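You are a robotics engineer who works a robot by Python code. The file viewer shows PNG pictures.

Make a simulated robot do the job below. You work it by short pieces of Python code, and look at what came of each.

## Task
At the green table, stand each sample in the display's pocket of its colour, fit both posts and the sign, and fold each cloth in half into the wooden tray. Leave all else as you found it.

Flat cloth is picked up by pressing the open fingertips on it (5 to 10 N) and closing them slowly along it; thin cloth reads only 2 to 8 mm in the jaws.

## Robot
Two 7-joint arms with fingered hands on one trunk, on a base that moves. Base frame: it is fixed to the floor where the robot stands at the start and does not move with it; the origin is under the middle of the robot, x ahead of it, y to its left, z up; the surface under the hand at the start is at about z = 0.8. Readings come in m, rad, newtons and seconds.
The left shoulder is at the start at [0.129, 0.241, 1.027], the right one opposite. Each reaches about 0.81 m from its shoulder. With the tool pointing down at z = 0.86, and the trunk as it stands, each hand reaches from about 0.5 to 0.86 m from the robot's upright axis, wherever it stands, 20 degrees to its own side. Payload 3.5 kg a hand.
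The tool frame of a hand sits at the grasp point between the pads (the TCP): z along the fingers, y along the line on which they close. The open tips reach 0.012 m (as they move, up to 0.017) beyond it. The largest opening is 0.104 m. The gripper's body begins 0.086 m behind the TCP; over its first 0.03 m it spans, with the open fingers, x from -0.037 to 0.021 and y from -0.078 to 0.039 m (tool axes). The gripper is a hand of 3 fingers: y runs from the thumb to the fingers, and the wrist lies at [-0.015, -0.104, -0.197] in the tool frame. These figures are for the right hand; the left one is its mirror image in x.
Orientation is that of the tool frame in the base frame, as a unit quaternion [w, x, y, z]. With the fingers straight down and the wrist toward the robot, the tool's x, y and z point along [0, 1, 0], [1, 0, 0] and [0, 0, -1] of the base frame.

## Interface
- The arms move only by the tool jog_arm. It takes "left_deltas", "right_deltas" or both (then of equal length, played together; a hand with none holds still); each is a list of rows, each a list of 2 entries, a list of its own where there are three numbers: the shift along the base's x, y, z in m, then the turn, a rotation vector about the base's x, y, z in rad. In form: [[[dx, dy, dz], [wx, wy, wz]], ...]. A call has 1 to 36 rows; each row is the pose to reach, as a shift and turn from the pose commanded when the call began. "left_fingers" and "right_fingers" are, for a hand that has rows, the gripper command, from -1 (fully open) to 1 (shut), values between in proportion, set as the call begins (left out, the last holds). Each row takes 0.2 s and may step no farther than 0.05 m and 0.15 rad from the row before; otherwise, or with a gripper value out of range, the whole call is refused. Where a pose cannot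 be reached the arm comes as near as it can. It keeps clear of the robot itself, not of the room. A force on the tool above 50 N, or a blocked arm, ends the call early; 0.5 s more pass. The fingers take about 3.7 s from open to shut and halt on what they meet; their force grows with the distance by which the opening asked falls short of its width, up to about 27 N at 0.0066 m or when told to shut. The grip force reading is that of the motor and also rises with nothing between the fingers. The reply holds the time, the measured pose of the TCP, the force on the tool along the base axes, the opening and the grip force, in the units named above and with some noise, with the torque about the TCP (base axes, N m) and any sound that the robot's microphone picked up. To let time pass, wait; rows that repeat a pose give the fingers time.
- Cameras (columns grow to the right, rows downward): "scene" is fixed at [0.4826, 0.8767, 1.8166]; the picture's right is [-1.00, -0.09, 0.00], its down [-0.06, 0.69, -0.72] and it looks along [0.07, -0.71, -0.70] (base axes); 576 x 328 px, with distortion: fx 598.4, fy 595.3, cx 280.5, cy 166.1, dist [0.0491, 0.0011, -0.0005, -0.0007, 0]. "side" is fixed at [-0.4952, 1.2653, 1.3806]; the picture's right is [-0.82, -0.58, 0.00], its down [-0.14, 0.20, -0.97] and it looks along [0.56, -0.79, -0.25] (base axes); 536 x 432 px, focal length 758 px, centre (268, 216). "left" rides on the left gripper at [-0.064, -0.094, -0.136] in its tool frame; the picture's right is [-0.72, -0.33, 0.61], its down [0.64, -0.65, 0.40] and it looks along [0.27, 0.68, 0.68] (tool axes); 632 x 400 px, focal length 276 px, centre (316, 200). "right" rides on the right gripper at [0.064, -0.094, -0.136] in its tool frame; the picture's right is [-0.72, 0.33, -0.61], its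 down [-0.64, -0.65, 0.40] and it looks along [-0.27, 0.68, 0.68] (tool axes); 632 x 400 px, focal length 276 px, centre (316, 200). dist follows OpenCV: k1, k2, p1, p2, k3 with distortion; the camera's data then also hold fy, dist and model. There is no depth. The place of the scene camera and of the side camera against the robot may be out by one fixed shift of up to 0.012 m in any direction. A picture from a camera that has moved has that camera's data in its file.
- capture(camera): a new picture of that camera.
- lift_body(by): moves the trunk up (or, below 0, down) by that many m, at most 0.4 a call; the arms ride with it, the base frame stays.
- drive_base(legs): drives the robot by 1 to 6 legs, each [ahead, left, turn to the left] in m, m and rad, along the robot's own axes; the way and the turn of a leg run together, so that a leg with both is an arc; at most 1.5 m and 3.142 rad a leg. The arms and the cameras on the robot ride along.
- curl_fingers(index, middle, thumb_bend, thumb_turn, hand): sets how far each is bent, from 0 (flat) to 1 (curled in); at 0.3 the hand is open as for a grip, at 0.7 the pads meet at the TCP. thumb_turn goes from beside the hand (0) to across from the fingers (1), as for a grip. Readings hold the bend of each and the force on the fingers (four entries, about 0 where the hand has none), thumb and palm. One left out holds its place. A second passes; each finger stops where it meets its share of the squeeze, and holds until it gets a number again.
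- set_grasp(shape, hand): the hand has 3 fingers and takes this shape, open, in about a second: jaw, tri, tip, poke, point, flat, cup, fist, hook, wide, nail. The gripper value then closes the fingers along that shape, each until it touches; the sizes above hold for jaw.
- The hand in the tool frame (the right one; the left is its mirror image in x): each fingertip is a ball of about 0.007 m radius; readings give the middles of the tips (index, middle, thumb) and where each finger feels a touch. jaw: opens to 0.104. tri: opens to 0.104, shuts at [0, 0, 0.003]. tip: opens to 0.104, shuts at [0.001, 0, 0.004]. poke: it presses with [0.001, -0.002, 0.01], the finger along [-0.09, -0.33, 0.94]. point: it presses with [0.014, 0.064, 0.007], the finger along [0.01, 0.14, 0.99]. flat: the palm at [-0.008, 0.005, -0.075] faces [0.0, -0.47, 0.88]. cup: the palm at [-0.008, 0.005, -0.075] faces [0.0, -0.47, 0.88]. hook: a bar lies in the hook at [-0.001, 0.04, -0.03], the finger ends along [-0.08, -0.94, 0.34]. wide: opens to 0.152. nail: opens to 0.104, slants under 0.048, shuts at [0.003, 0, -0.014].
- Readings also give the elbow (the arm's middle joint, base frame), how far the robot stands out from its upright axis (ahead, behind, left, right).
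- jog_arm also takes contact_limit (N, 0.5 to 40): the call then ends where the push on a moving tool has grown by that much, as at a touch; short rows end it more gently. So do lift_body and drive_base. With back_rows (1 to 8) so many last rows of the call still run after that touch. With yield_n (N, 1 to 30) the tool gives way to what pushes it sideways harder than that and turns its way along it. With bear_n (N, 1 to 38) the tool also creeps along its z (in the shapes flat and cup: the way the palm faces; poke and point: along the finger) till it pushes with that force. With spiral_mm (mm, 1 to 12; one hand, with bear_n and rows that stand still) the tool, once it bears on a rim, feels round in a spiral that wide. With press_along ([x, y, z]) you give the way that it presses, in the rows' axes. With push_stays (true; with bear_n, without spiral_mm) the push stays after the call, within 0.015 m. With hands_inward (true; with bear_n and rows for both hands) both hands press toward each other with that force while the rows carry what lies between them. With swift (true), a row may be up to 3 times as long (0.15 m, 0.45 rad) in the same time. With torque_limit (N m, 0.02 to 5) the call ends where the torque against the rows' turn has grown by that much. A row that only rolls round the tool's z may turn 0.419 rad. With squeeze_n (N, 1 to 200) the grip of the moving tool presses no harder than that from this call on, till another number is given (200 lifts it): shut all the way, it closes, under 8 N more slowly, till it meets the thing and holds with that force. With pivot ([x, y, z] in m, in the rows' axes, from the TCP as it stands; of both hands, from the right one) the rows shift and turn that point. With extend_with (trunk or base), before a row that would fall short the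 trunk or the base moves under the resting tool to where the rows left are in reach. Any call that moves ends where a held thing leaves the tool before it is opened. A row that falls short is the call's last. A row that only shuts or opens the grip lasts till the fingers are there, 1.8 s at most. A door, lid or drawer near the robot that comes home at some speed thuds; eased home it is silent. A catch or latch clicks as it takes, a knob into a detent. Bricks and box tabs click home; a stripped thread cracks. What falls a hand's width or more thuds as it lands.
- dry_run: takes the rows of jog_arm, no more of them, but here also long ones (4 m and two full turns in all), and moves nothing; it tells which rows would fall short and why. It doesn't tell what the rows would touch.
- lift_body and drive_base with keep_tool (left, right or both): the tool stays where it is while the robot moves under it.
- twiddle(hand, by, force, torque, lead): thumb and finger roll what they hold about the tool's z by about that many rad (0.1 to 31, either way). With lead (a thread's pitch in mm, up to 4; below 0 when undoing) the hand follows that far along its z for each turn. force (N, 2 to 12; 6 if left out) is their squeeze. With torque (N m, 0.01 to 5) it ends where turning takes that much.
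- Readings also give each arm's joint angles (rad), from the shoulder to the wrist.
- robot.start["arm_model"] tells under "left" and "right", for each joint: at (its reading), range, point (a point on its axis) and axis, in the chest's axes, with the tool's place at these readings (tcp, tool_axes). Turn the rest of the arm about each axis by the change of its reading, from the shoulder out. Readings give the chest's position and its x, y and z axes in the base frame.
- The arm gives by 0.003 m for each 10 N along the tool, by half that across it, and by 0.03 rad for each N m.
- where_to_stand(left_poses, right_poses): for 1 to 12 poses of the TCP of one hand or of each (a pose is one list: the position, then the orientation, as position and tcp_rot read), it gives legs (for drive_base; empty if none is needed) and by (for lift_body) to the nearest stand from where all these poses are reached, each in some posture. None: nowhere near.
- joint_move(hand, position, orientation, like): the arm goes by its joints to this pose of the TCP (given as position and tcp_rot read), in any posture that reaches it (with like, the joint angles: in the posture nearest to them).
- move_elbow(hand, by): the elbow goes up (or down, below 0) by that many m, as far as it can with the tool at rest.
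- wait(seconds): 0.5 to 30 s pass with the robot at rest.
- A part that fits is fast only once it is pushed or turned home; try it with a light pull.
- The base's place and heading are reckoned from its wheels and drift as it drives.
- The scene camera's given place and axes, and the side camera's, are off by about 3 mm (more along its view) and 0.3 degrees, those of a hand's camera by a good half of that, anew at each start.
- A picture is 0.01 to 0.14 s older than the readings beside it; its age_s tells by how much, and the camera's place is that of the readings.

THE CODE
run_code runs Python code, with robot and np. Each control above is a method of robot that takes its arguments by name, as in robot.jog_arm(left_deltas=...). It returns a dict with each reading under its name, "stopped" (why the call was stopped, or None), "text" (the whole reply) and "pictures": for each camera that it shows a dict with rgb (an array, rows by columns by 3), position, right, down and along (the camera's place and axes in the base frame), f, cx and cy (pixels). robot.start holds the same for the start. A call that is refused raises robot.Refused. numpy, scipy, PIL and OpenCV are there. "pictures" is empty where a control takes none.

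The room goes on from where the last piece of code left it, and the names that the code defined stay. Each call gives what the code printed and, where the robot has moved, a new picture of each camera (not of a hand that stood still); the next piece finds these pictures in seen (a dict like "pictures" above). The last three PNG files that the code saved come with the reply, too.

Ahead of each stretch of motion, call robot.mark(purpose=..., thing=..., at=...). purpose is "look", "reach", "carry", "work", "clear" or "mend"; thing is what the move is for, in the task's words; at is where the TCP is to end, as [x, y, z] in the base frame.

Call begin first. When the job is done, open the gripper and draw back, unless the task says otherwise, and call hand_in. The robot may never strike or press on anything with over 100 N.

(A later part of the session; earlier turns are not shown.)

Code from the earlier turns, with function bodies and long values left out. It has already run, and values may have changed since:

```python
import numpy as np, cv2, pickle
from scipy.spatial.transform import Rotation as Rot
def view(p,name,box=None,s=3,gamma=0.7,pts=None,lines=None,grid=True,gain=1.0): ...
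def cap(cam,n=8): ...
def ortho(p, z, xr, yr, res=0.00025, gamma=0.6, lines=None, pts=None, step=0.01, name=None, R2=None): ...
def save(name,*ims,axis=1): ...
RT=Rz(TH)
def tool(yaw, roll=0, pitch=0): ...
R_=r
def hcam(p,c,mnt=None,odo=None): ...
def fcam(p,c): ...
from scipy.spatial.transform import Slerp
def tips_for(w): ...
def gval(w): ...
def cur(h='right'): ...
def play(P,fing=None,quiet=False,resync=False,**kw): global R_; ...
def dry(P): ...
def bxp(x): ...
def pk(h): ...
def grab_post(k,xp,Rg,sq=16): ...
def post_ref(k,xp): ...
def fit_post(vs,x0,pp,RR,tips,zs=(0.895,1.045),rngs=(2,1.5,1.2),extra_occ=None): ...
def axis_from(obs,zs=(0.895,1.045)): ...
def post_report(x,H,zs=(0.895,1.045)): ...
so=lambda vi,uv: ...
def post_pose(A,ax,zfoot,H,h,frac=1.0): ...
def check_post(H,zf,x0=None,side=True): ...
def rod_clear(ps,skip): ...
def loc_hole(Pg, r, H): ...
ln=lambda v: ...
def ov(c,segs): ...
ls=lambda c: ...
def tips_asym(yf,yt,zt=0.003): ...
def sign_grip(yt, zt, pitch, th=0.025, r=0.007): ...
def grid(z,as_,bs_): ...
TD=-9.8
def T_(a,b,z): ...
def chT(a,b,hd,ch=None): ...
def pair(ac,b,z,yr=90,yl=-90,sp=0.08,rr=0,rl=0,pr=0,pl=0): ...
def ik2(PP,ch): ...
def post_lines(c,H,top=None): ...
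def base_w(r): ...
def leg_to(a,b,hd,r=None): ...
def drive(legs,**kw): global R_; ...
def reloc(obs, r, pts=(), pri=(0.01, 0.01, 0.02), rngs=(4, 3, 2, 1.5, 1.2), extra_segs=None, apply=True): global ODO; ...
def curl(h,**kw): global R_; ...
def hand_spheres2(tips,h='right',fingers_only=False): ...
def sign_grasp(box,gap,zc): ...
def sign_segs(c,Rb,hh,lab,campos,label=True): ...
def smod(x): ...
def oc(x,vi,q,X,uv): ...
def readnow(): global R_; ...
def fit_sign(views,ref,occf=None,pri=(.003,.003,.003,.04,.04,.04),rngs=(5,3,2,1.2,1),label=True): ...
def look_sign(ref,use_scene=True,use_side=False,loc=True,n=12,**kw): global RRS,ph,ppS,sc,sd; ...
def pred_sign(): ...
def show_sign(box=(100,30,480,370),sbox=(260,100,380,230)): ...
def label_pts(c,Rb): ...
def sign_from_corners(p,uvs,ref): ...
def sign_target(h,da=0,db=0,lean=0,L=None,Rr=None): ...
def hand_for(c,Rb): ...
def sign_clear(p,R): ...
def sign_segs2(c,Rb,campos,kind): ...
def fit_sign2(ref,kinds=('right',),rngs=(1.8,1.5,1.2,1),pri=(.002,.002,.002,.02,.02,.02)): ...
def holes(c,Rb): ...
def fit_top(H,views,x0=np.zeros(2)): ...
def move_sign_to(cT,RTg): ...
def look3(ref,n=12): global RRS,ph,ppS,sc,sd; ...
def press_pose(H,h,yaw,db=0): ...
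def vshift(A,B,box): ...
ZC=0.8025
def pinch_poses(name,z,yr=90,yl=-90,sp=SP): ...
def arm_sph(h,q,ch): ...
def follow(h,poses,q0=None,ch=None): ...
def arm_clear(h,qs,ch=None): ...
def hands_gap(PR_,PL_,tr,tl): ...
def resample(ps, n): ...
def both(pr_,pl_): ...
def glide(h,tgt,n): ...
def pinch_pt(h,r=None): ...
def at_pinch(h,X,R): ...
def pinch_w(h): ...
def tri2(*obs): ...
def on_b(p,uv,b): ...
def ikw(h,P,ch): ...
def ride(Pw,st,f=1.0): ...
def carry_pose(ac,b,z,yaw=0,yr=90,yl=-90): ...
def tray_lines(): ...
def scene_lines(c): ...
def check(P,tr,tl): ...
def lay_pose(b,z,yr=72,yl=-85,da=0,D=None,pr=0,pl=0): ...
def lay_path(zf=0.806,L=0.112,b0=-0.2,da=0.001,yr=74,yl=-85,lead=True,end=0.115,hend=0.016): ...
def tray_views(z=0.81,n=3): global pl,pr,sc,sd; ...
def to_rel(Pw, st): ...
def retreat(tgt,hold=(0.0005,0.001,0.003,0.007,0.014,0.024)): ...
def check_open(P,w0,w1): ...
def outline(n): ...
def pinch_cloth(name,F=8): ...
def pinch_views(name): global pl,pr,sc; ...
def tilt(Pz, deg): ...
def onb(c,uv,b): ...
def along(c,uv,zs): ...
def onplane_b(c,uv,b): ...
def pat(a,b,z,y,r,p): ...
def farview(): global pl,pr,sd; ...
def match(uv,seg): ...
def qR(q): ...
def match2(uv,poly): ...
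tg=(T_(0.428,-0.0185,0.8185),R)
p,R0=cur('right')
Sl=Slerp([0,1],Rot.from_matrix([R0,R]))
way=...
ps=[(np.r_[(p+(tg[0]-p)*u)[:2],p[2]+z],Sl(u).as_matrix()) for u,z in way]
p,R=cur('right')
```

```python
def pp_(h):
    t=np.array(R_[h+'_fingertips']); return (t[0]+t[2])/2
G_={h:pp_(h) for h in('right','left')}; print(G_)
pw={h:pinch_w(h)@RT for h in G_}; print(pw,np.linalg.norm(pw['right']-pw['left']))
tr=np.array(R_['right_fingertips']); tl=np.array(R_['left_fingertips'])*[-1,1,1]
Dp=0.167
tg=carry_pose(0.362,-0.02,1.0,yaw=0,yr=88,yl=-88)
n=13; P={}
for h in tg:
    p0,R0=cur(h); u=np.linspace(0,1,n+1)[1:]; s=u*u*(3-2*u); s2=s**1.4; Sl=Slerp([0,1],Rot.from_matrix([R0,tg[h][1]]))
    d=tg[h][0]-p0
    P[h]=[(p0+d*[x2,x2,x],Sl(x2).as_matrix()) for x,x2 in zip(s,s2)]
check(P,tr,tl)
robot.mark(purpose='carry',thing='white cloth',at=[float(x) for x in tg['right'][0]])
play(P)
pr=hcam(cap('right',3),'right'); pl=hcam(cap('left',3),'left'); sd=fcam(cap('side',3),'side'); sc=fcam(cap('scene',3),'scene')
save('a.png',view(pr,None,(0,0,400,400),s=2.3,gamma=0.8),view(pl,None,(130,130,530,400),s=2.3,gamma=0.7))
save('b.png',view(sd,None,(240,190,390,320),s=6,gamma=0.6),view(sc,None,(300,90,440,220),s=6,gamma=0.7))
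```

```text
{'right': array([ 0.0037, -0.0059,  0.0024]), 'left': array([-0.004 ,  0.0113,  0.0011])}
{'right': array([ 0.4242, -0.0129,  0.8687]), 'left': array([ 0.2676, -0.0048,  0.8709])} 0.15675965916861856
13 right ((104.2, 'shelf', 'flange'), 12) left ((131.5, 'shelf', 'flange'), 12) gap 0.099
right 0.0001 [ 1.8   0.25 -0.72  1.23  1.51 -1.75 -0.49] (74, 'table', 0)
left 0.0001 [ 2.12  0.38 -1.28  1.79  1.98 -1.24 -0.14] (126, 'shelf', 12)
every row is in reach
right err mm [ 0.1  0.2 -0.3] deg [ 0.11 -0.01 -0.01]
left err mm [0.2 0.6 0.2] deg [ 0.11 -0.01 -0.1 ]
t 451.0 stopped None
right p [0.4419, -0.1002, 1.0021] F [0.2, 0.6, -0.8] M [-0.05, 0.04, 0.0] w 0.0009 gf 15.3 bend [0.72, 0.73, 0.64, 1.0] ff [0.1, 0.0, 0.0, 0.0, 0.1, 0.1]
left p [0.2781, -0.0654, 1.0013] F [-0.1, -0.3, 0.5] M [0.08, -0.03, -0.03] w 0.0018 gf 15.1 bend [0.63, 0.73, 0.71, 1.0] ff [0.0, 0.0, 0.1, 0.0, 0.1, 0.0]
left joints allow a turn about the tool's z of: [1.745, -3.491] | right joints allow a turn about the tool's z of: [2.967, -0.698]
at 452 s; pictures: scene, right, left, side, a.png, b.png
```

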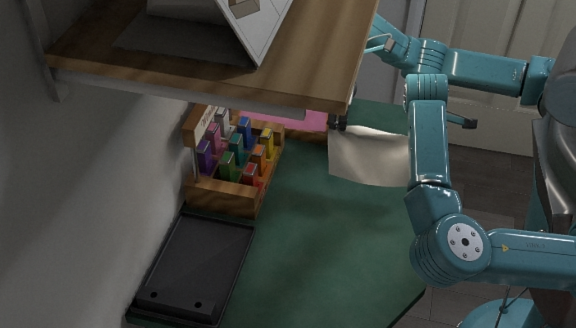

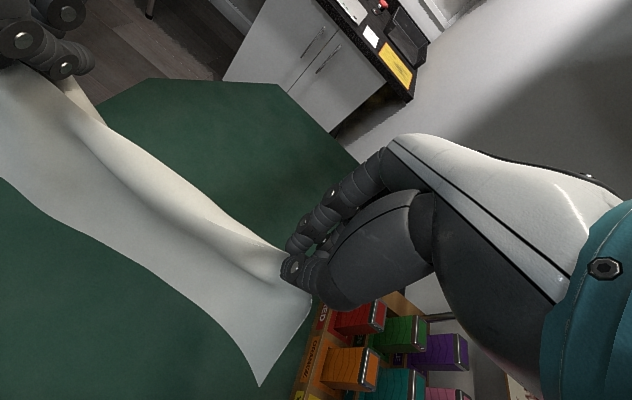

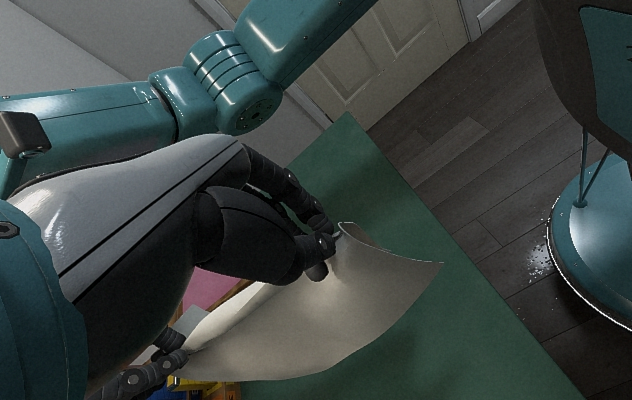

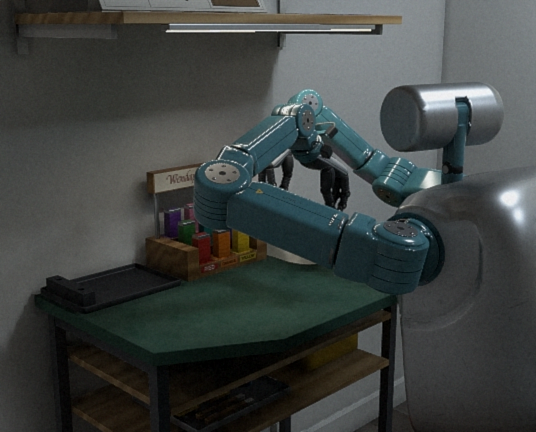

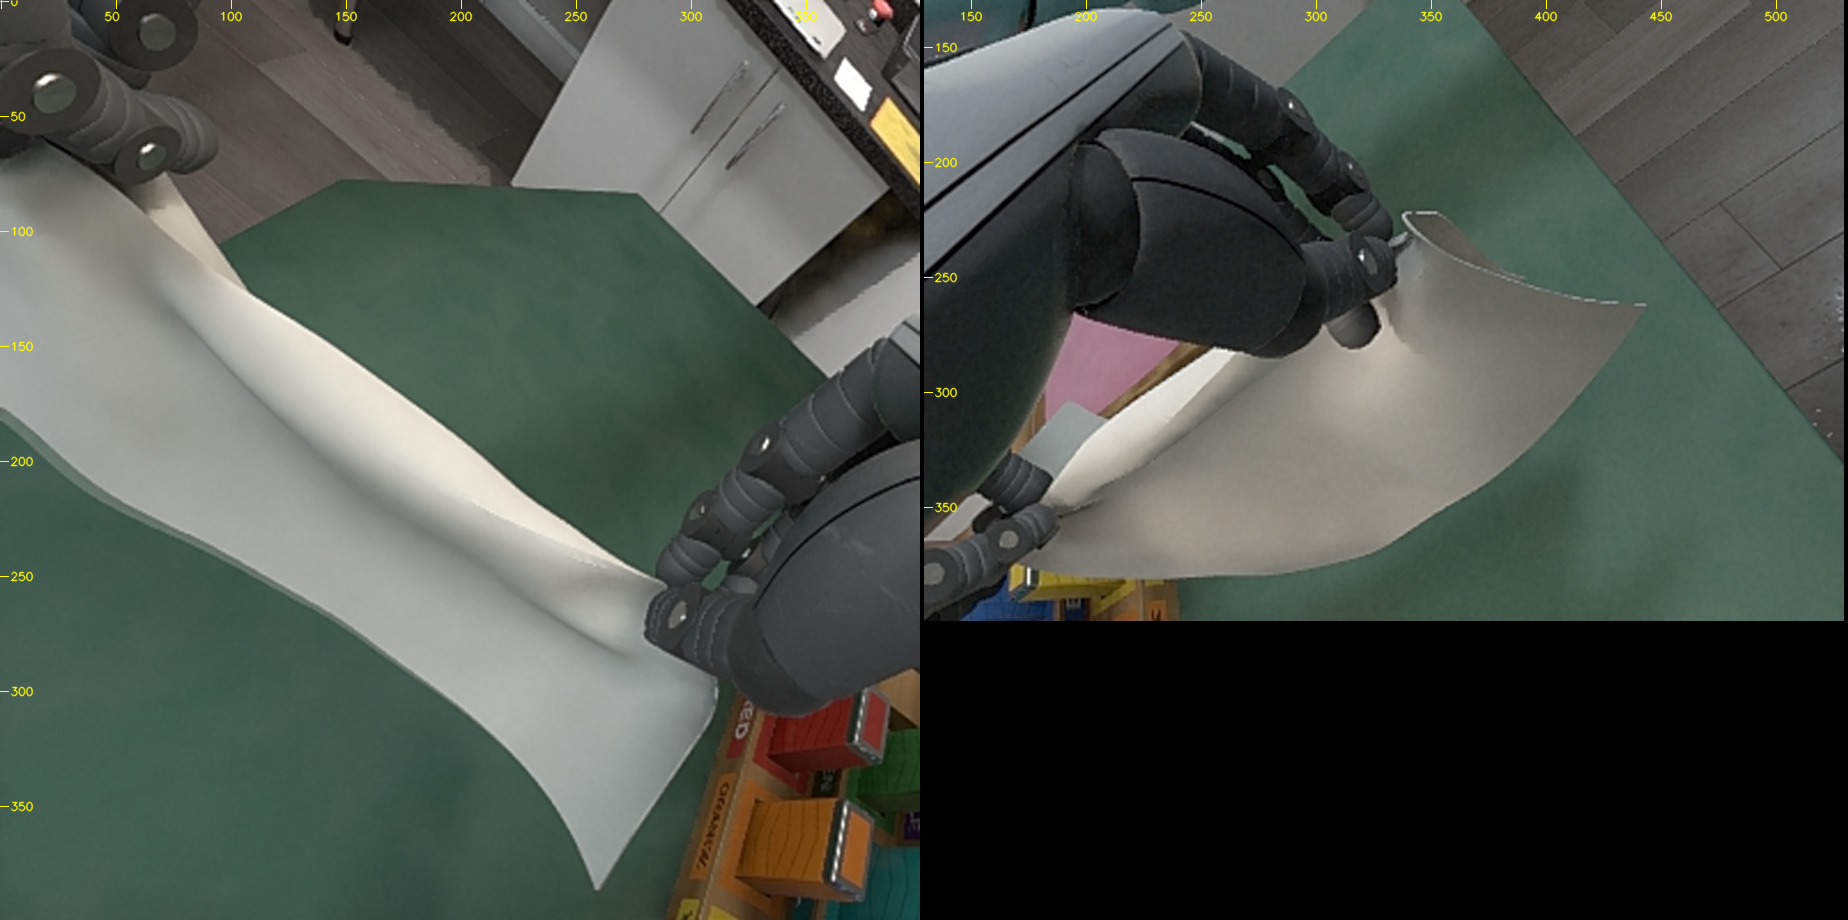

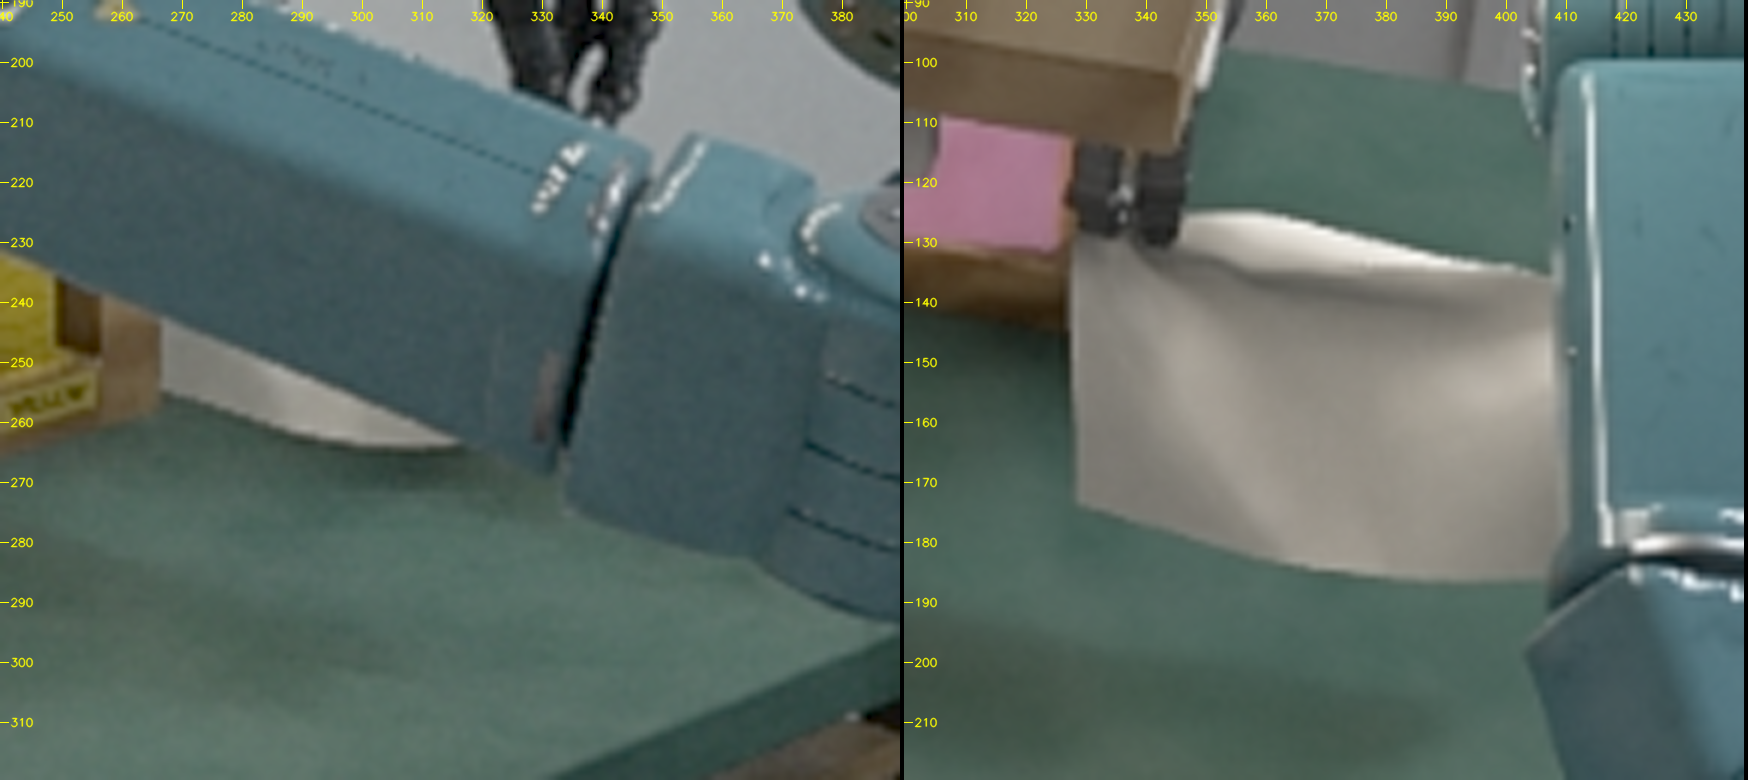

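```python
print({h:(pinch_w(h)@RT).round(4) for h in G_})
X,e=tri2((pr,(259,386)),(pl,(192,304))); print('far -b corner',(X@RT).round(4),e)
def match3(c1,uv,c2,poly):
    poly=np.array(poly,float); out=[]
    for i in range(len(poly)-1):
        for t in np.linspace(0,1,50):
            q=poly[i]+t*(poly[i+1]-poly[i]); X,e=tri2((c1,uv),(c2,q)); out.append((np.abs(np.array(e)).sum(),q,X))
    return min(out,key=lambda x:x[0])
pe=[(443,262),(430,283),(410,308),(390,328),(360,350),(330,369),(300,377),(260,380),(220,380),(180,378),(150,372)]
for uv in[(328.5,174),(345,178),(360,183),(380,186),(400,186.5),(408,186)]:
    r,q,X=match3(sc,uv,pl,pe); print('scene',uv,round(r,1),q.round(0),(X@RT).round(4))
for uv in[(266.5,254.5),(280,259),(295,263.5),(310,264.3)]:
    r,q,X=match3(sd,uv,pl,pe); print('side',uv,round(r,1),q.round(0),(X@RT).round(4))
print('near +b corner'); along(pl,(443,262),(0.87,0.88,0.89,0.90))
print('-b edge')
for uv in[(0,177),(50,213),(150,272),(200,308),(235,342)]:
    print(uv,[onplane_b(pr,uv,b).round(3).tolist() for b in(-0.015,-0.025,-0.035)])
print('+b edge in right cam')
for uv in[(0,183),(50,219),(150,275)]:
    print(uv,[onplane_b(pr,uv,b).round(3).tolist() for b in(-0.005,-0.015,-0.025)])
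print('crest')
for uv in[(350,124.5),(360,125),(380,130.5),(400,134.5)]:
    r,q,X=match3(sc,uv,pl,[(180,338),(192,327),(210,312),(230,300),(255,284),(270,278)]); print(uv,round(r,1),q.round(0),(X@RT).round(4))
```

```text
{'right': array([ 0.4455, -0.02  ,  1.    ]), 'left': array([ 0.2785, -0.02  ,  1.    ])}
far -b corner [ 0.4707 -0.0811  0.9687] [array([-0.1,  0.1]), array([-0.1,  0. ])]
scene (328.5, 174) 0.0 [275. 379.] [ 0.4642 -0.0022  0.8704]
scene (345, 178) 0.1 [297. 377.] [0.4248 0.0109 0.8805]
scene (360, 183) 0.0 [323. 371.] [0.3903 0.0185 0.8815]
scene (380, 186) 0.1 [357. 352.] [0.3466 0.02   0.885 ]
scene (400, 186.5) 0.1 [389. 328.] [0.3048 0.0192 0.8939]
scene (408, 186) 0.0 [402. 316.] [0.2886 0.017  0.8976]
side (266.5, 254.5) 0.0 [275. 379.] [ 0.463  -0.0019  0.8717]
side (280, 259) 0.1 [315. 373.] [0.4033 0.0156 0.8782]
side (295, 263.5) 0.2 [352. 355.] [0.3553 0.0188 0.8795]
side (310, 264.3) 0.1 [384. 332.] [0.3127 0.0179 0.8873]
near +b corner
   [ 0.2378 -0.0124  0.87  ]
   [ 0.2369 -0.0087  0.88  ]
   [ 0.2361 -0.0051  0.89  ]
   [ 0.2353 -0.0015  0.9   ]
-b edge
(0, 177) [[0.245, -0.015, 0.823], [0.26, -0.025, 0.857], [0.275, -0.035, 0.892]]
(50, 213) [[0.286, -0.015, 0.808], [0.297, -0.025, 0.844], [0.307, -0.035, 0.88]]
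(150, 272) [[0.388, -0.015, 0.81], [0.387, -0.025, 0.846], [0.387, -0.035, 0.882]]
(200, 308) [[0.456, -0.015, 0.791], [0.448, -0.025, 0.829], [0.44, -0.035, 0.867]]
(235, 342) [[0.533, -0.015, 0.737], [0.517, -0.025, 0.781], [0.5, -0.035, 0.824]]
+b edge in right cam
(0, 183) [[0.227, -0.005, 0.773], [0.243, -0.015, 0.809], [0.258, -0.025, 0.845]]
(50, 219) [[0.275, -0.005, 0.754], [0.286, -0.015, 0.792], [0.296, -0.025, 0.83]]
(150, 275) [[0.391, -0.005, 0.765], [0.39, -0.015, 0.802], [0.389, -0.025, 0.838]]
crest
(350, 124.5) 0.4 [180. 338.] [ 0.4301 -0.0236  1.0062]
(360, 125) 0.0 [183. 336.] [ 0.4084 -0.0146  1.0173]
(380, 130.5) 0.0 [234. 298.] [ 0.3667 -0.0244  1.0031]
(400, 134.5) 0.0 [266. 279.] [ 0.3249 -0.0129  1.0111]
at 452 s; pictures: none, as the robot has not moved
```

```python
ZT=0.8025
wr=[(0.445,-0.02,0.1975),(0.445,0.02,0.180),(0.445,0.055,0.160),(0.445,0.072,0.140),(0.445,0.068,0.124),(0.444,0.052,0.114),(0.443,0.028,0.102),(0.442,0.004,0.088),(0.441,-0.014,0.070),(0.44,-0.021,0.050),(0.44,-0.024,0.032)]
wl=[(0.278,-0.02,0.1975),(0.278,0.02,0.183),(0.279,0.055,0.168),(0.280,0.072,0.154),(0.281,0.070,0.144),(0.282,0.058,0.138),(0.283,0.042,0.133),(0.285,0.026,0.128),(0.288,0.014,0.122),(0.294,0.010,0.115),(0.299,0.008,0.107)]
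from scipy.interpolate import CubicSpline
def spl(w,n):
    w=np.array(w); u=np.linspace(0,1,len(w)); return CubicSpline(u,w)(np.linspace(0,1,n+1)[1:])
n=17
SR,SL=spl(wr,n),spl(wl,n)
P={'right':[at_pinch('right',T_(a,b,ZT+h),tool(TD+88,0,0)) for a,b,h in SR],'left':[at_pinch('left',T_(a,b,ZT+h),tool(TD-88,0,0)) for a,b,h in SL]}
print(np.linalg.norm(SR-SL,axis=1).round(3))
check(P,tr,tl)
```

```text
[0.167 0.167 0.166 0.166 0.166 0.165 0.165 0.164 0.164 0.164 0.163 0.164 0.164 0.164 0.163 0.162 0.163]
17 right ((114.1, 'shelf', 'flange'), 0) left ((139.0, 'shelf', 'flange'), 0) gap 0.089
right 0.0 [ 1.43  0.36 -0.8   1.46  1.39 -1.52 -0.57] (56, 'table', 16)
left 0.0001 [ 1.93  0.49 -1.36  1.88  1.83 -1.15 -0.24] (134, 'shelf', 0)
every row is in reach
at 452 s; pictures: scene, side
```

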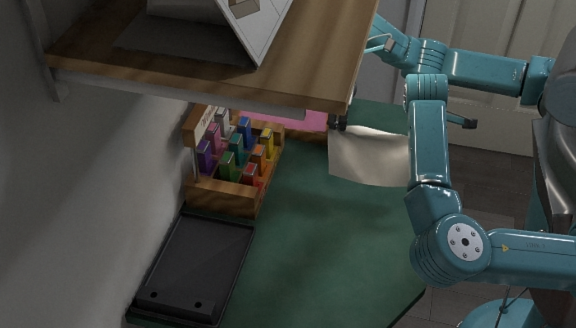

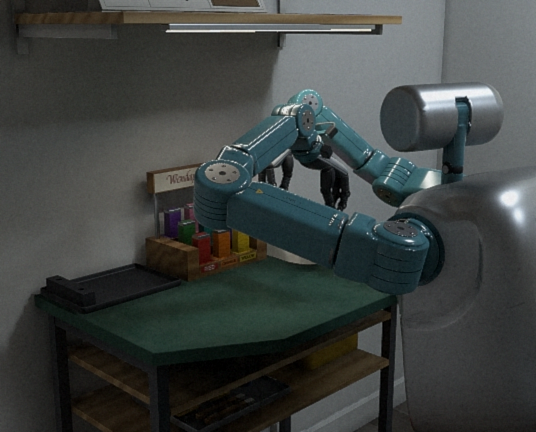

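```python
robot.mark(purpose='mend',thing='white cloth',at=[float(x) for x in P['right'][-1][0]])
play(P)
def white_views():
    global pr,pl,sc,sd
    pr=hcam(cap('right',2),'right'); pl=hcam(cap('left',2),'left'); sc=fcam(cap('scene',2),'scene'); sd=fcam(cap('side',2),'side')
    save('a.png',*[ortho(c,ZC,(0.21,0.53),(-0.16,0.16),res=0.0005,R2=RT,step=0.02) for c in(pr,pl,sc)])
    save('b.png',view(sd,None,(225,240,385,330),s=7,gamma=0.7))
white_views()
```

```text
right err mm [-0.3 -0.1 -0.3] deg [ 0.11 -0.01 -0.01]
left err mm [0.2 0.2 0.4] deg [ 0.11 -0.01 -0.1 ]
t 455.6 stopped None
right p [0.4354, -0.1035, 0.8366] F [0.2, -0.2, 0.0] M [0.05, 0.02, 0.05] w 0.0009 gf 14.6 bend [0.72, 0.73, 0.64, 1.0] ff [0.0, 0.0, 0.0, 0.0, 0.0, 0.1]
left p [0.3031, -0.0417, 0.911] F [-0.3, -0.5, 0.7] M [0.1, -0.05, 0.01] w 0.0018 gf 15.4 bend [0.63, 0.73, 0.71, 1.0] ff [0.0, 0.1, 0.1, 0.1, 0.1, 0.0]
left joints allow a turn about the tool's z of: [2.618, -3.665] | right joints allow a turn about the tool's z of: [1.396, -1.222]
at 456 s; pictures: scene, right, left, side, a.png, b.png
```

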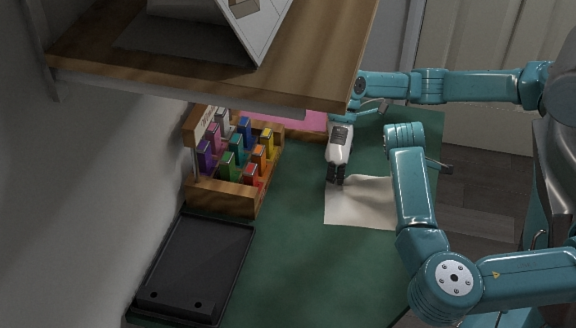

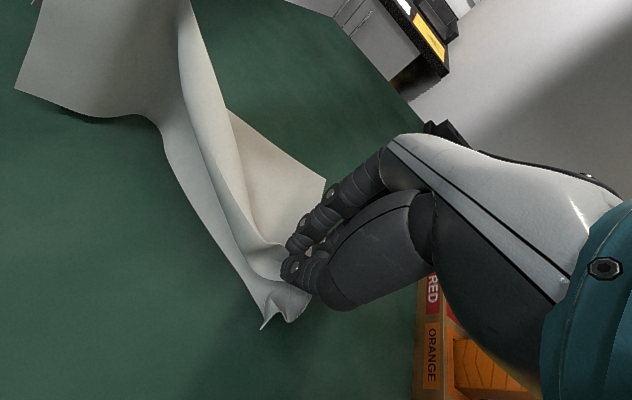

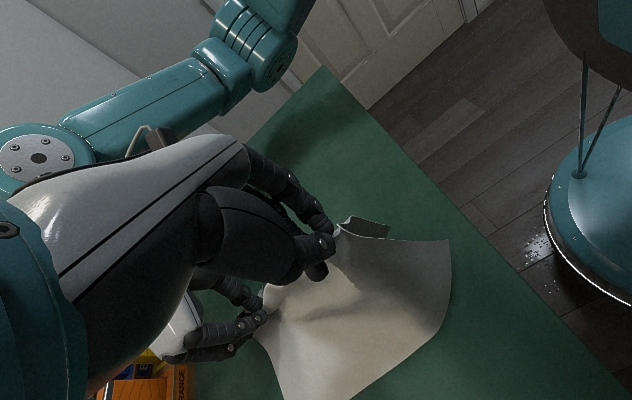

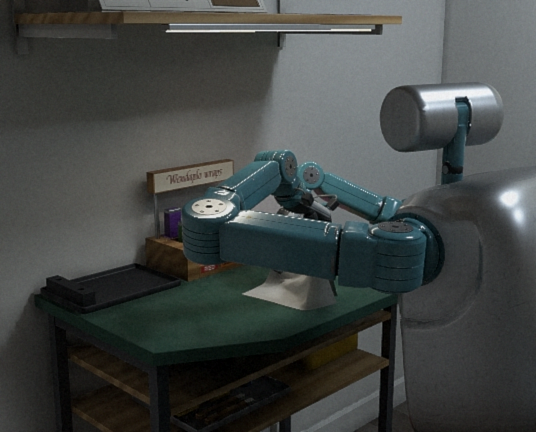

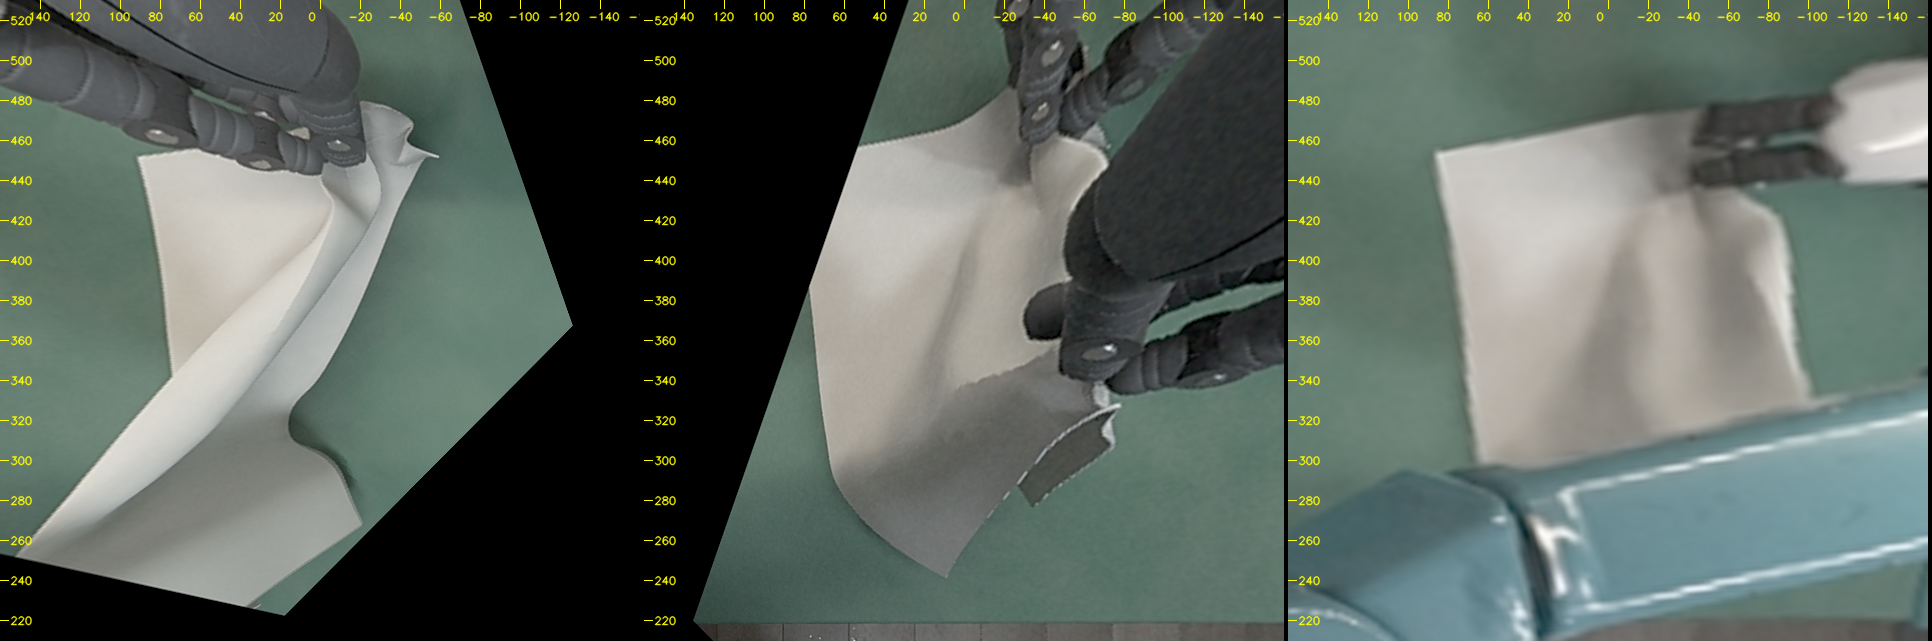

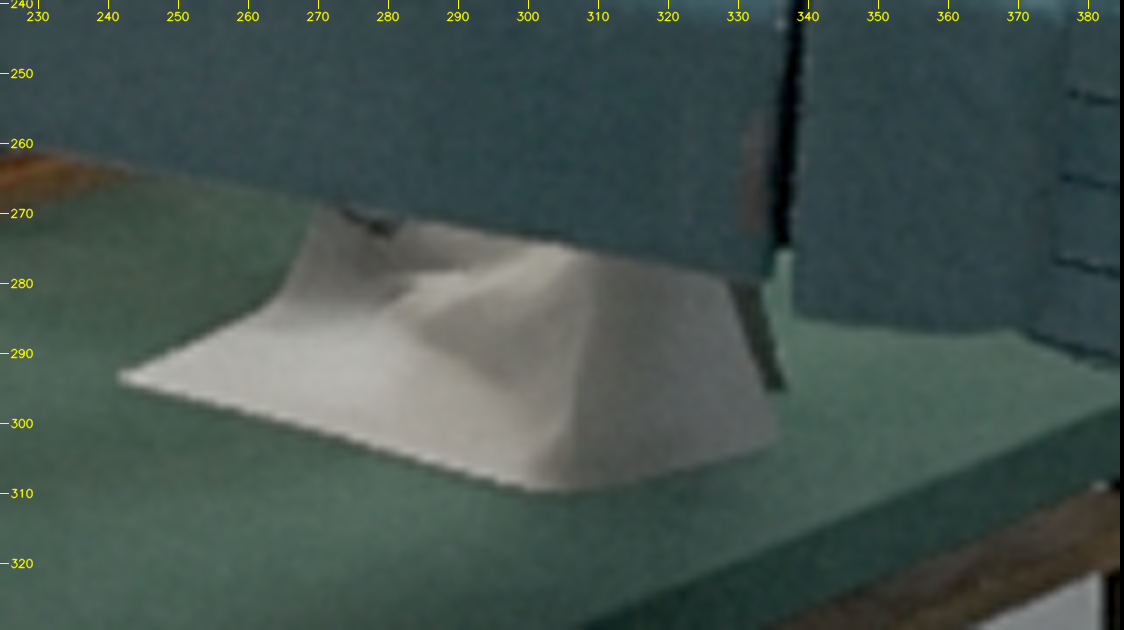

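```python
WO=0.043
to_=tips_for(WO); gf_=(to_[0]+to_[1])/2; print(to_)
def fing_at(a,b,z,yaw,pitch):
    R=tool(TD+yaw,0,pitch); return (T_(a,b,z)-R@gf_,R)
E=fing_at(0.438,0.012,0.8145,96,-12)
print(((E[0]+to_@E[1].T)@RT).round(4))
p,R0=cur('right'); Sl=Slerp([0,1],Rot.from_matrix([R0,E[1]]))
zz=[0.0005,0.002,0.006,0.012,0.017,0.019,0.017,0.011,0.003,-0.005,-0.010]
uu=[0,0,0.02,0.1,0.25,0.45,0.65,0.82,0.94,1,1]
ps=[(np.r_[(p+(E[0]-p)*u)[:2],p[2]+z],Sl(u).as_matrix()) for u,z in zip(uu,zz)]+[E]
print((E[0]-p).round(4),dry({'right':ps}))
robot.mark(purpose='mend',thing='white cloth',at=[float(x) for x in E[0]])
play({'right':ps},{'right':gval(WO)})
play({'right':[cur('right')]*5},bear_n=4,press_along=[0,0,-1])
p,R=cur('right'); print(((p+np.array(R_['right_fingertips'])@R.T)@RT).round(4))
white_views()
```

```text
[[ 0.006   0.0285  0.004 ]
 [-0.011   0.0285  0.005 ]
 [ 0.     -0.029   0.004 ]]
[[ 0.4295  0.0112  0.815 ]
 [ 0.4465  0.0128  0.814 ]
 [ 0.4414 -0.0441  0.8269]]
[-0.005   0.0041 -0.0121] every row is in reach
right err mm [ 0.4 -0.1 -0.5] deg [ 0.28 -0.09 -0.11]
t 460.0 stopped None
right p [0.4311, -0.0994, 0.8243] F [0.7, -0.4, 0.2] M [0.01, 0.09, 0.04] w 0.0411 gf 0.0 bend [0.53, 0.54, 0.54, 1.0] ff [0.1, 0.0, 0.0, 0.0, 0.0, 0.1]
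right joints allow a turn about the tool's z of: [1.222, -0.873]
right err mm [ 0.4  0.4 -6.8] deg [ 0.39 -0.2  -0.09]
t 461.2 stopped None
right p [0.4311, -0.0989, 0.818] F [0.1, 0.8, 3.2] M [0.02, 0.03, 0.02] w 0.0411 gf 0.1 bend [0.54, 0.54, 0.54, 1.0] ff [0.0, 0.1, 0.0, 0.0, 0.0, 0.1]
right joints allow a turn about the tool's z of: [1.047, -0.873]
[[ 0.43    0.0107  0.8089]
 [ 0.4467  0.0132  0.8085]
 [ 0.4422 -0.0436  0.8216]]
at 462 s; pictures: scene, right, side, a.png, b.png
```

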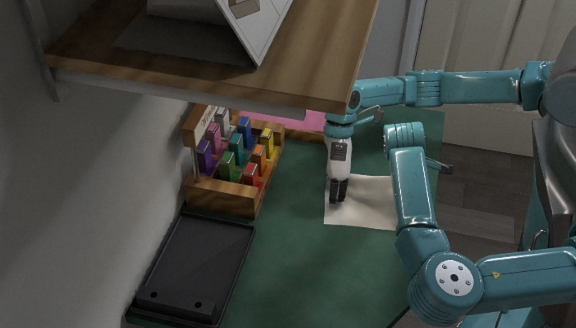

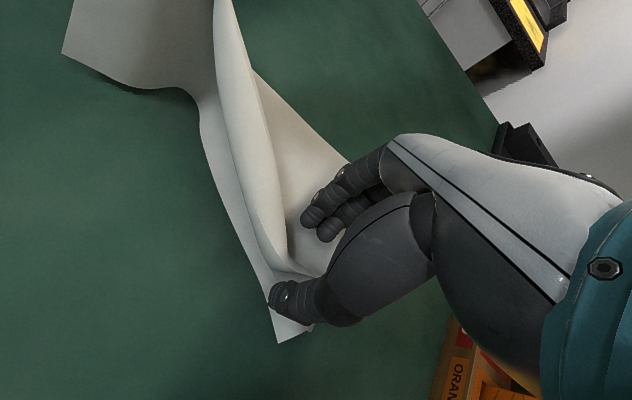

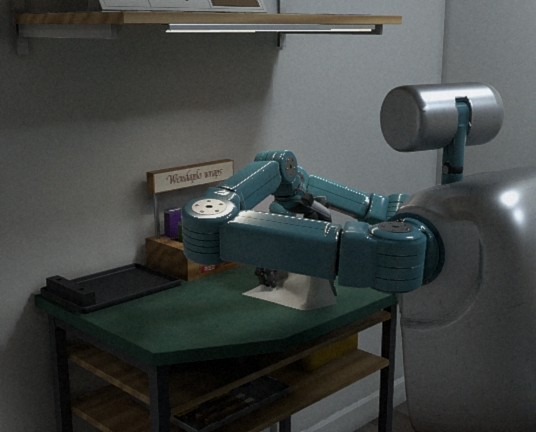

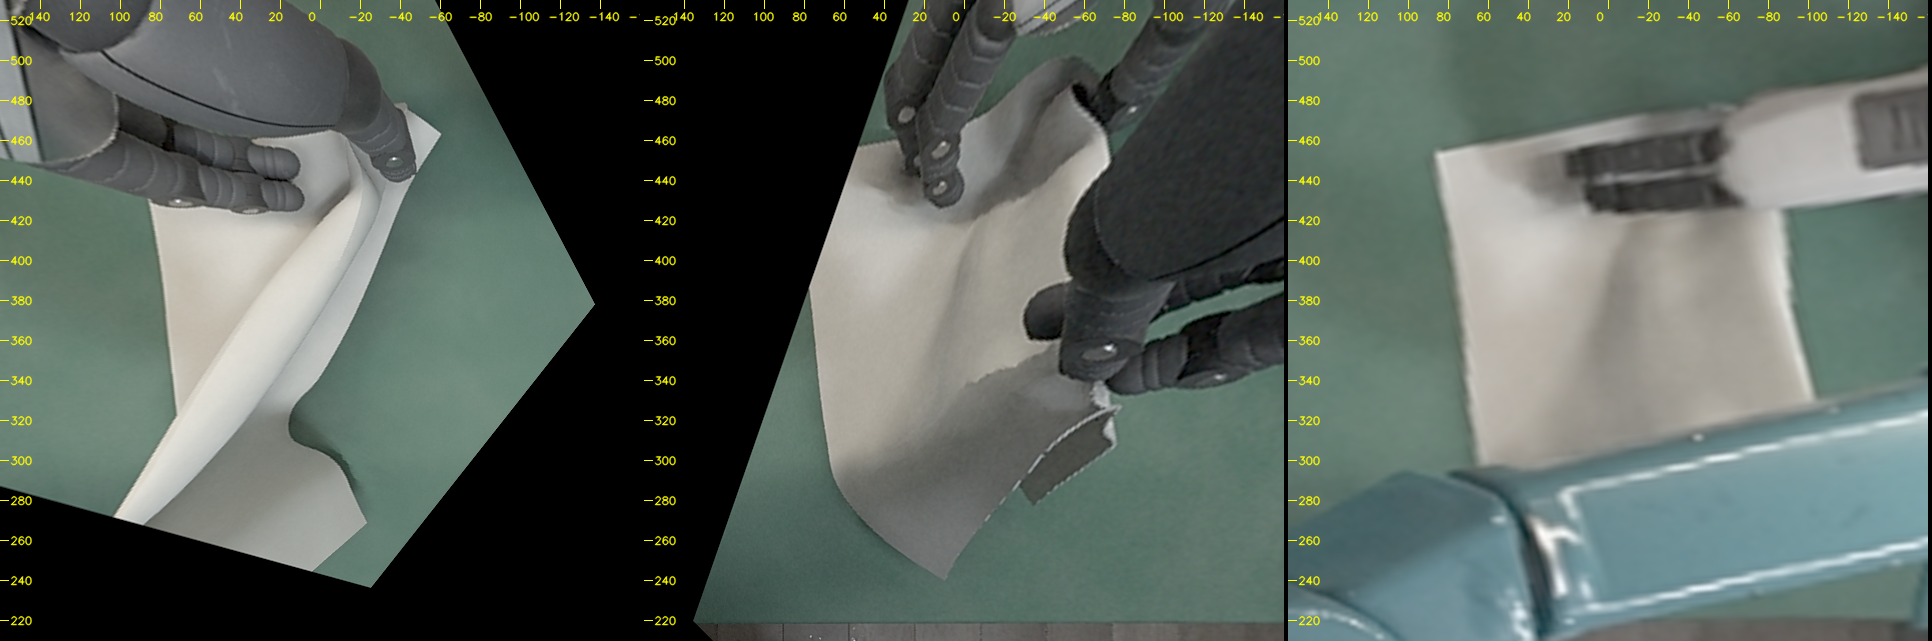

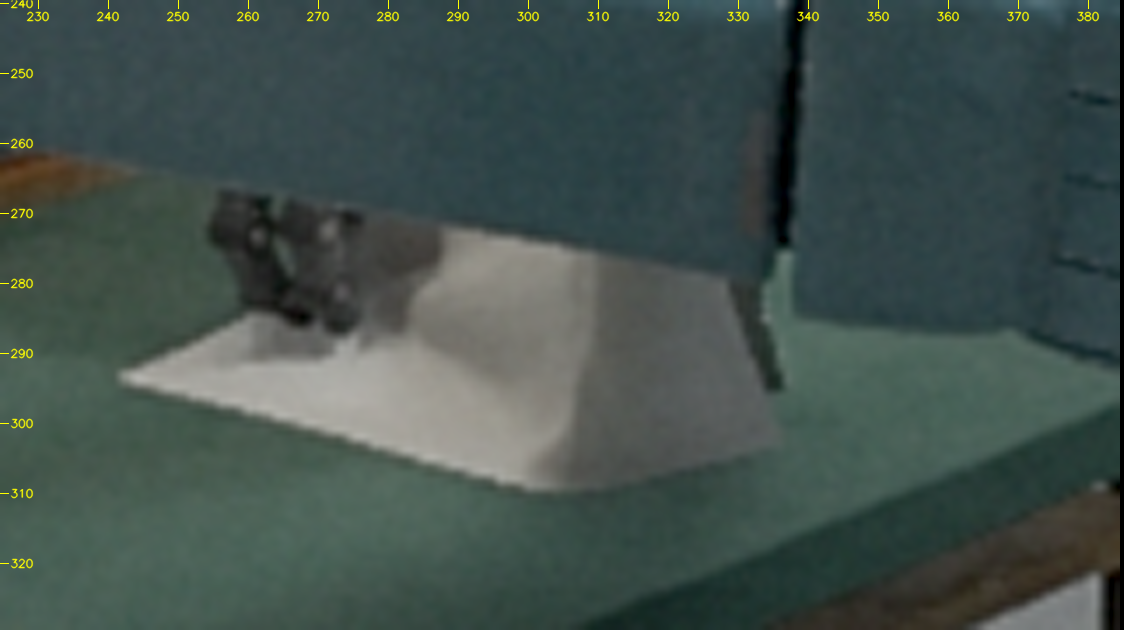

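```python
r=robot.curl_fingers(thumb_bend=0.25,hand='right'); R_=r; print(r['right_fingertips'],r['right_wrist_force'])
p,R=cur('right'); pL,RL=cur('left')
n=14; u=np.linspace(0,1,n+1)[1:]; s=u*u*(3-2*u)
P={'right':[(p+T_(0,0.095*x,-0.0003),R) for x in s],'left':[(pL+T_(-0.014*x,0.068*x,-0.032*x**1.5),RL) for x in s]}
print(dry(P))
robot.mark(purpose='mend',thing='white cloth',at=[float(x) for x in P['right'][-1][0]])
play(P,resync=True)
p,R=cur('right'); print(((p+np.array(R_['right_fingertips'])@R.T)@RT).round(4))
def white_views(b0=0.07):
    global pr,pl,sc,sd
    pr=hcam(cap('right',2),'right'); pl=hcam(cap('left',2),'left'); sc=fcam(cap('scene',2),'scene'); sd=fcam(cap('side',2),'side')
    save('a.png',*[ortho(c,ZC,(0.21,0.53),(b0-0.16,b0+0.16),res=0.0005,R2=RT,step=0.02) for c in(pr,pl,sc)])
    save('b.png',view(sd,None,(190,240,370,340),s=6,gamma=0.7))
white_views()
```

```text
[[0.0061, 0.0274, 0.0036], [-0.0108, 0.0282, 0.0039], [-0.0052, -0.0596, 0.0013]] [0.2, 0.4, 2.9]
every row is in reach
right err mm [-0.4 -1.  -0.8] deg [-0.11  0.    0.  ]
left err mm [0.2 0.4 0.3] deg [ 0.11 -0.12  0.01]
t 465.9 stopped None
right p [0.4471, -0.0063, 0.8169] F [0.3, -2.2, 2.3] M [0.07, 0.04, 0.01] w 0.0747 gf 0.1 bend [0.55, 0.55, 0.33, 1.0] ff [0.0, 0.0, 0.0, 0.0, 0.0, 0.0]
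left p [0.301, 0.0279, 0.8789] F [-0.1, -1.0, 0.7] M [0.17, -0.04, -0.01] w 0.0018 gf 14.5 bend [0.63, 0.73, 0.71, 1.0] ff [0.1, 0.0, 0.0, 0.0, 0.0, 0.1]
left joints allow a turn about the tool's z of: [2.793, -3.84] | right joints allow a turn about the tool's z of: [1.396, -0.349]
[[0.4301 0.1045 0.809 ]
 [0.4463 0.1062 0.8078]
 [0.4487 0.0199 0.8297]]
at 466 s; pictures: scene, right, left, side, a.png, b.png
```

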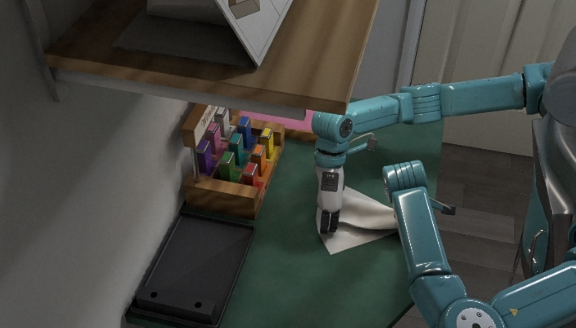

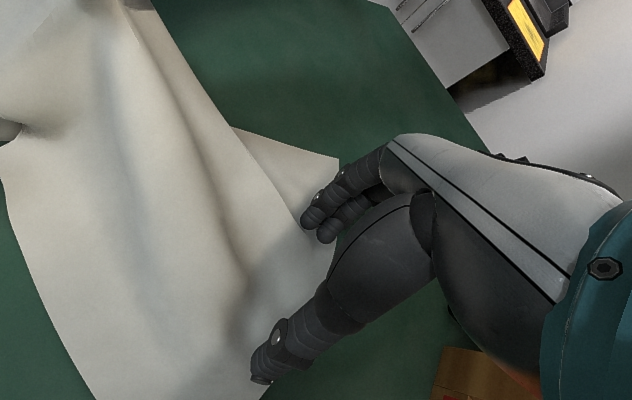

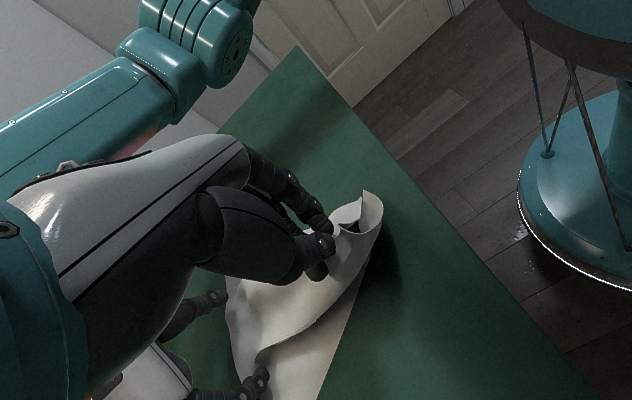

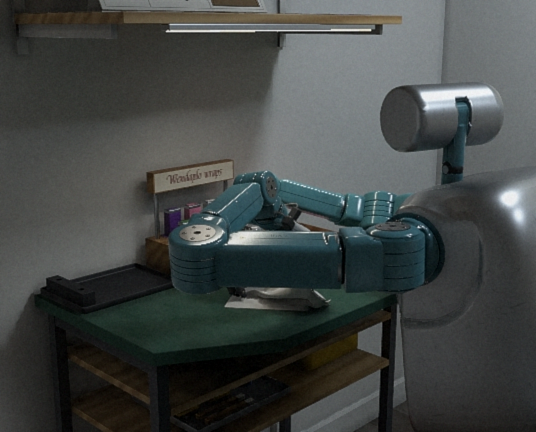

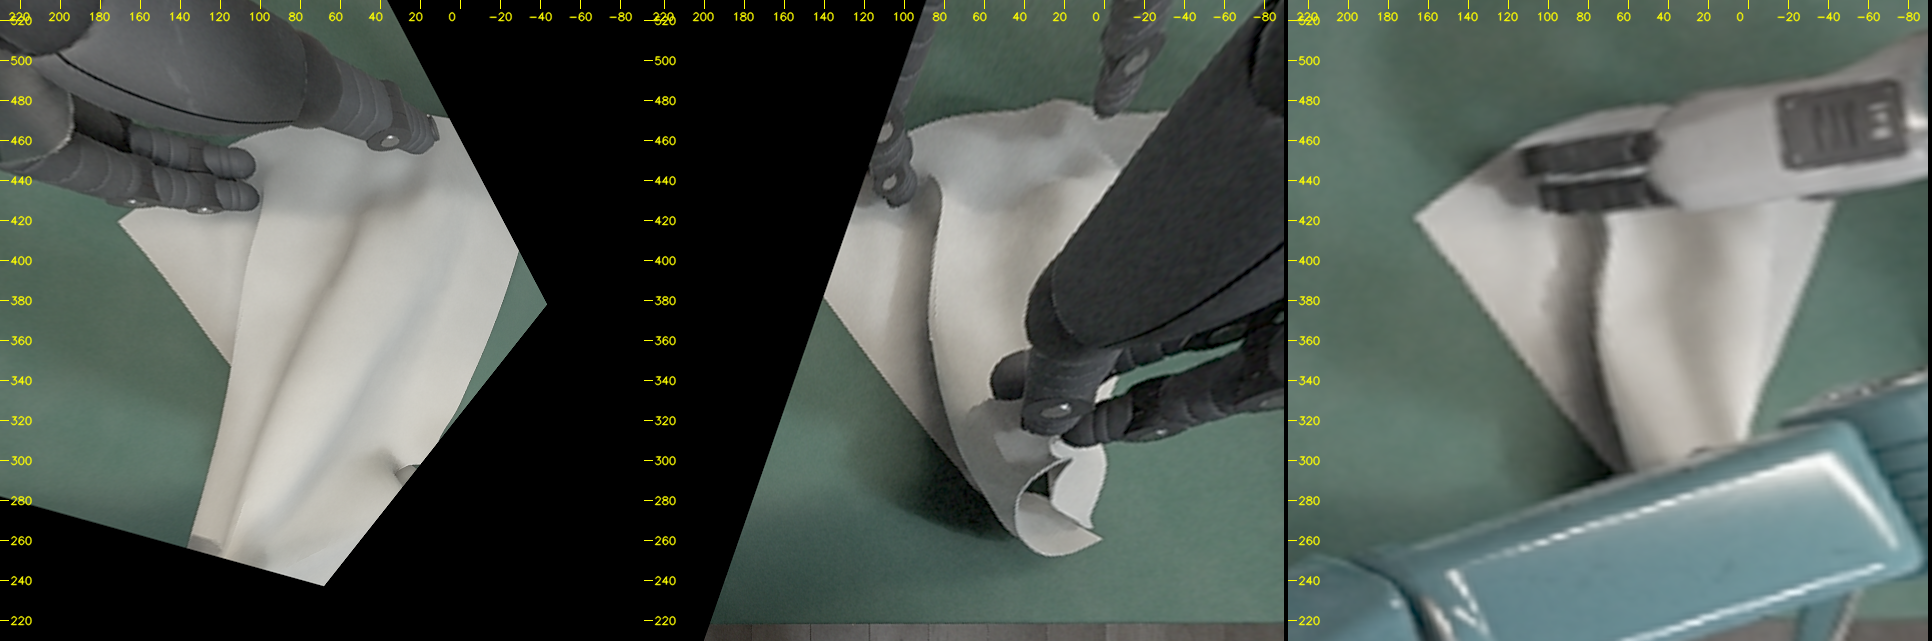

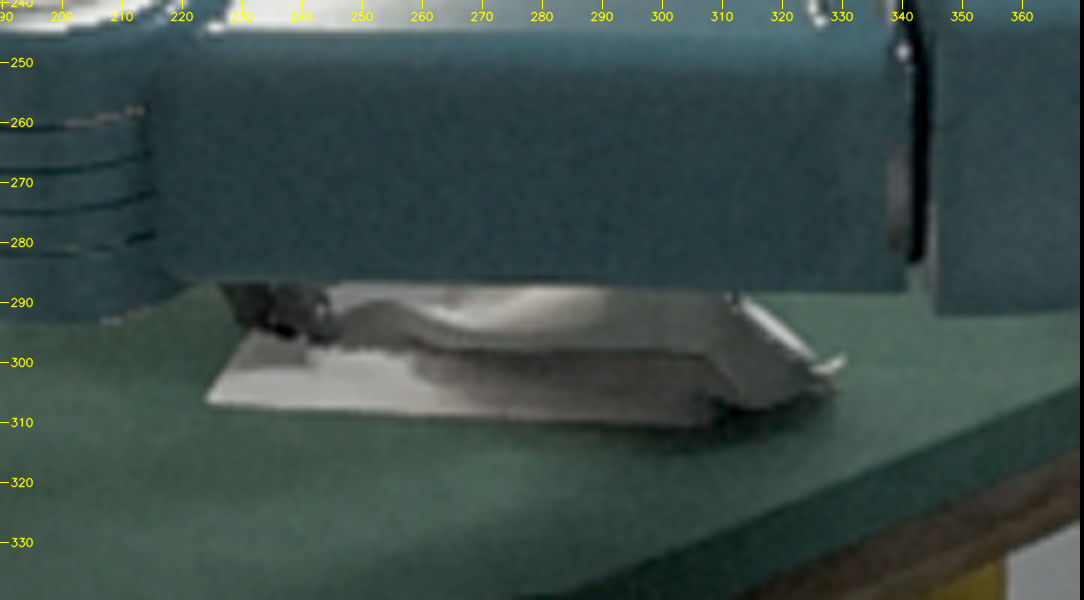

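```python
pL,RL=cur('left')
tg=(pL+T_(0.001,-0.042,0.003),RL)
robot.mark(purpose='mend',thing='white cloth',at=[float(x) for x in tg[0]])
play({'left':glide('left',tg,7)})
white_views()
save('b.png',view(pr,None,(100,100,400,400),s=3,gamma=1.0),view(pl,None,(170,170,420,400),s=3.9,gamma=0.7))
```

```text
left err mm [ 0.2 -0.4 -0.1] deg [ 0.01  0.11 -0.11]
t 468.5 stopped stopped in row 7 (left hand): the held thing left the tool; the commanded pose is now the measured one
left p [0.2949, -0.014, 0.8818] F [-0.8, -0.2, 0.6] M [0.07, -0.12, 0.04] w 0.0024 gf 14.7 bend [0.64, 0.73, 0.73, 1.0] ff [0.1, 0.1, 0.0, 0.0, 0.0, 0.0]
left joints allow a turn about the tool's z of: [2.094, -3.142] | stopped in row 7 (left hand): the held thing left the tool; the commanded pose is now the measured one
at 469 s; pictures: scene, left, side, a.png, b.png
```

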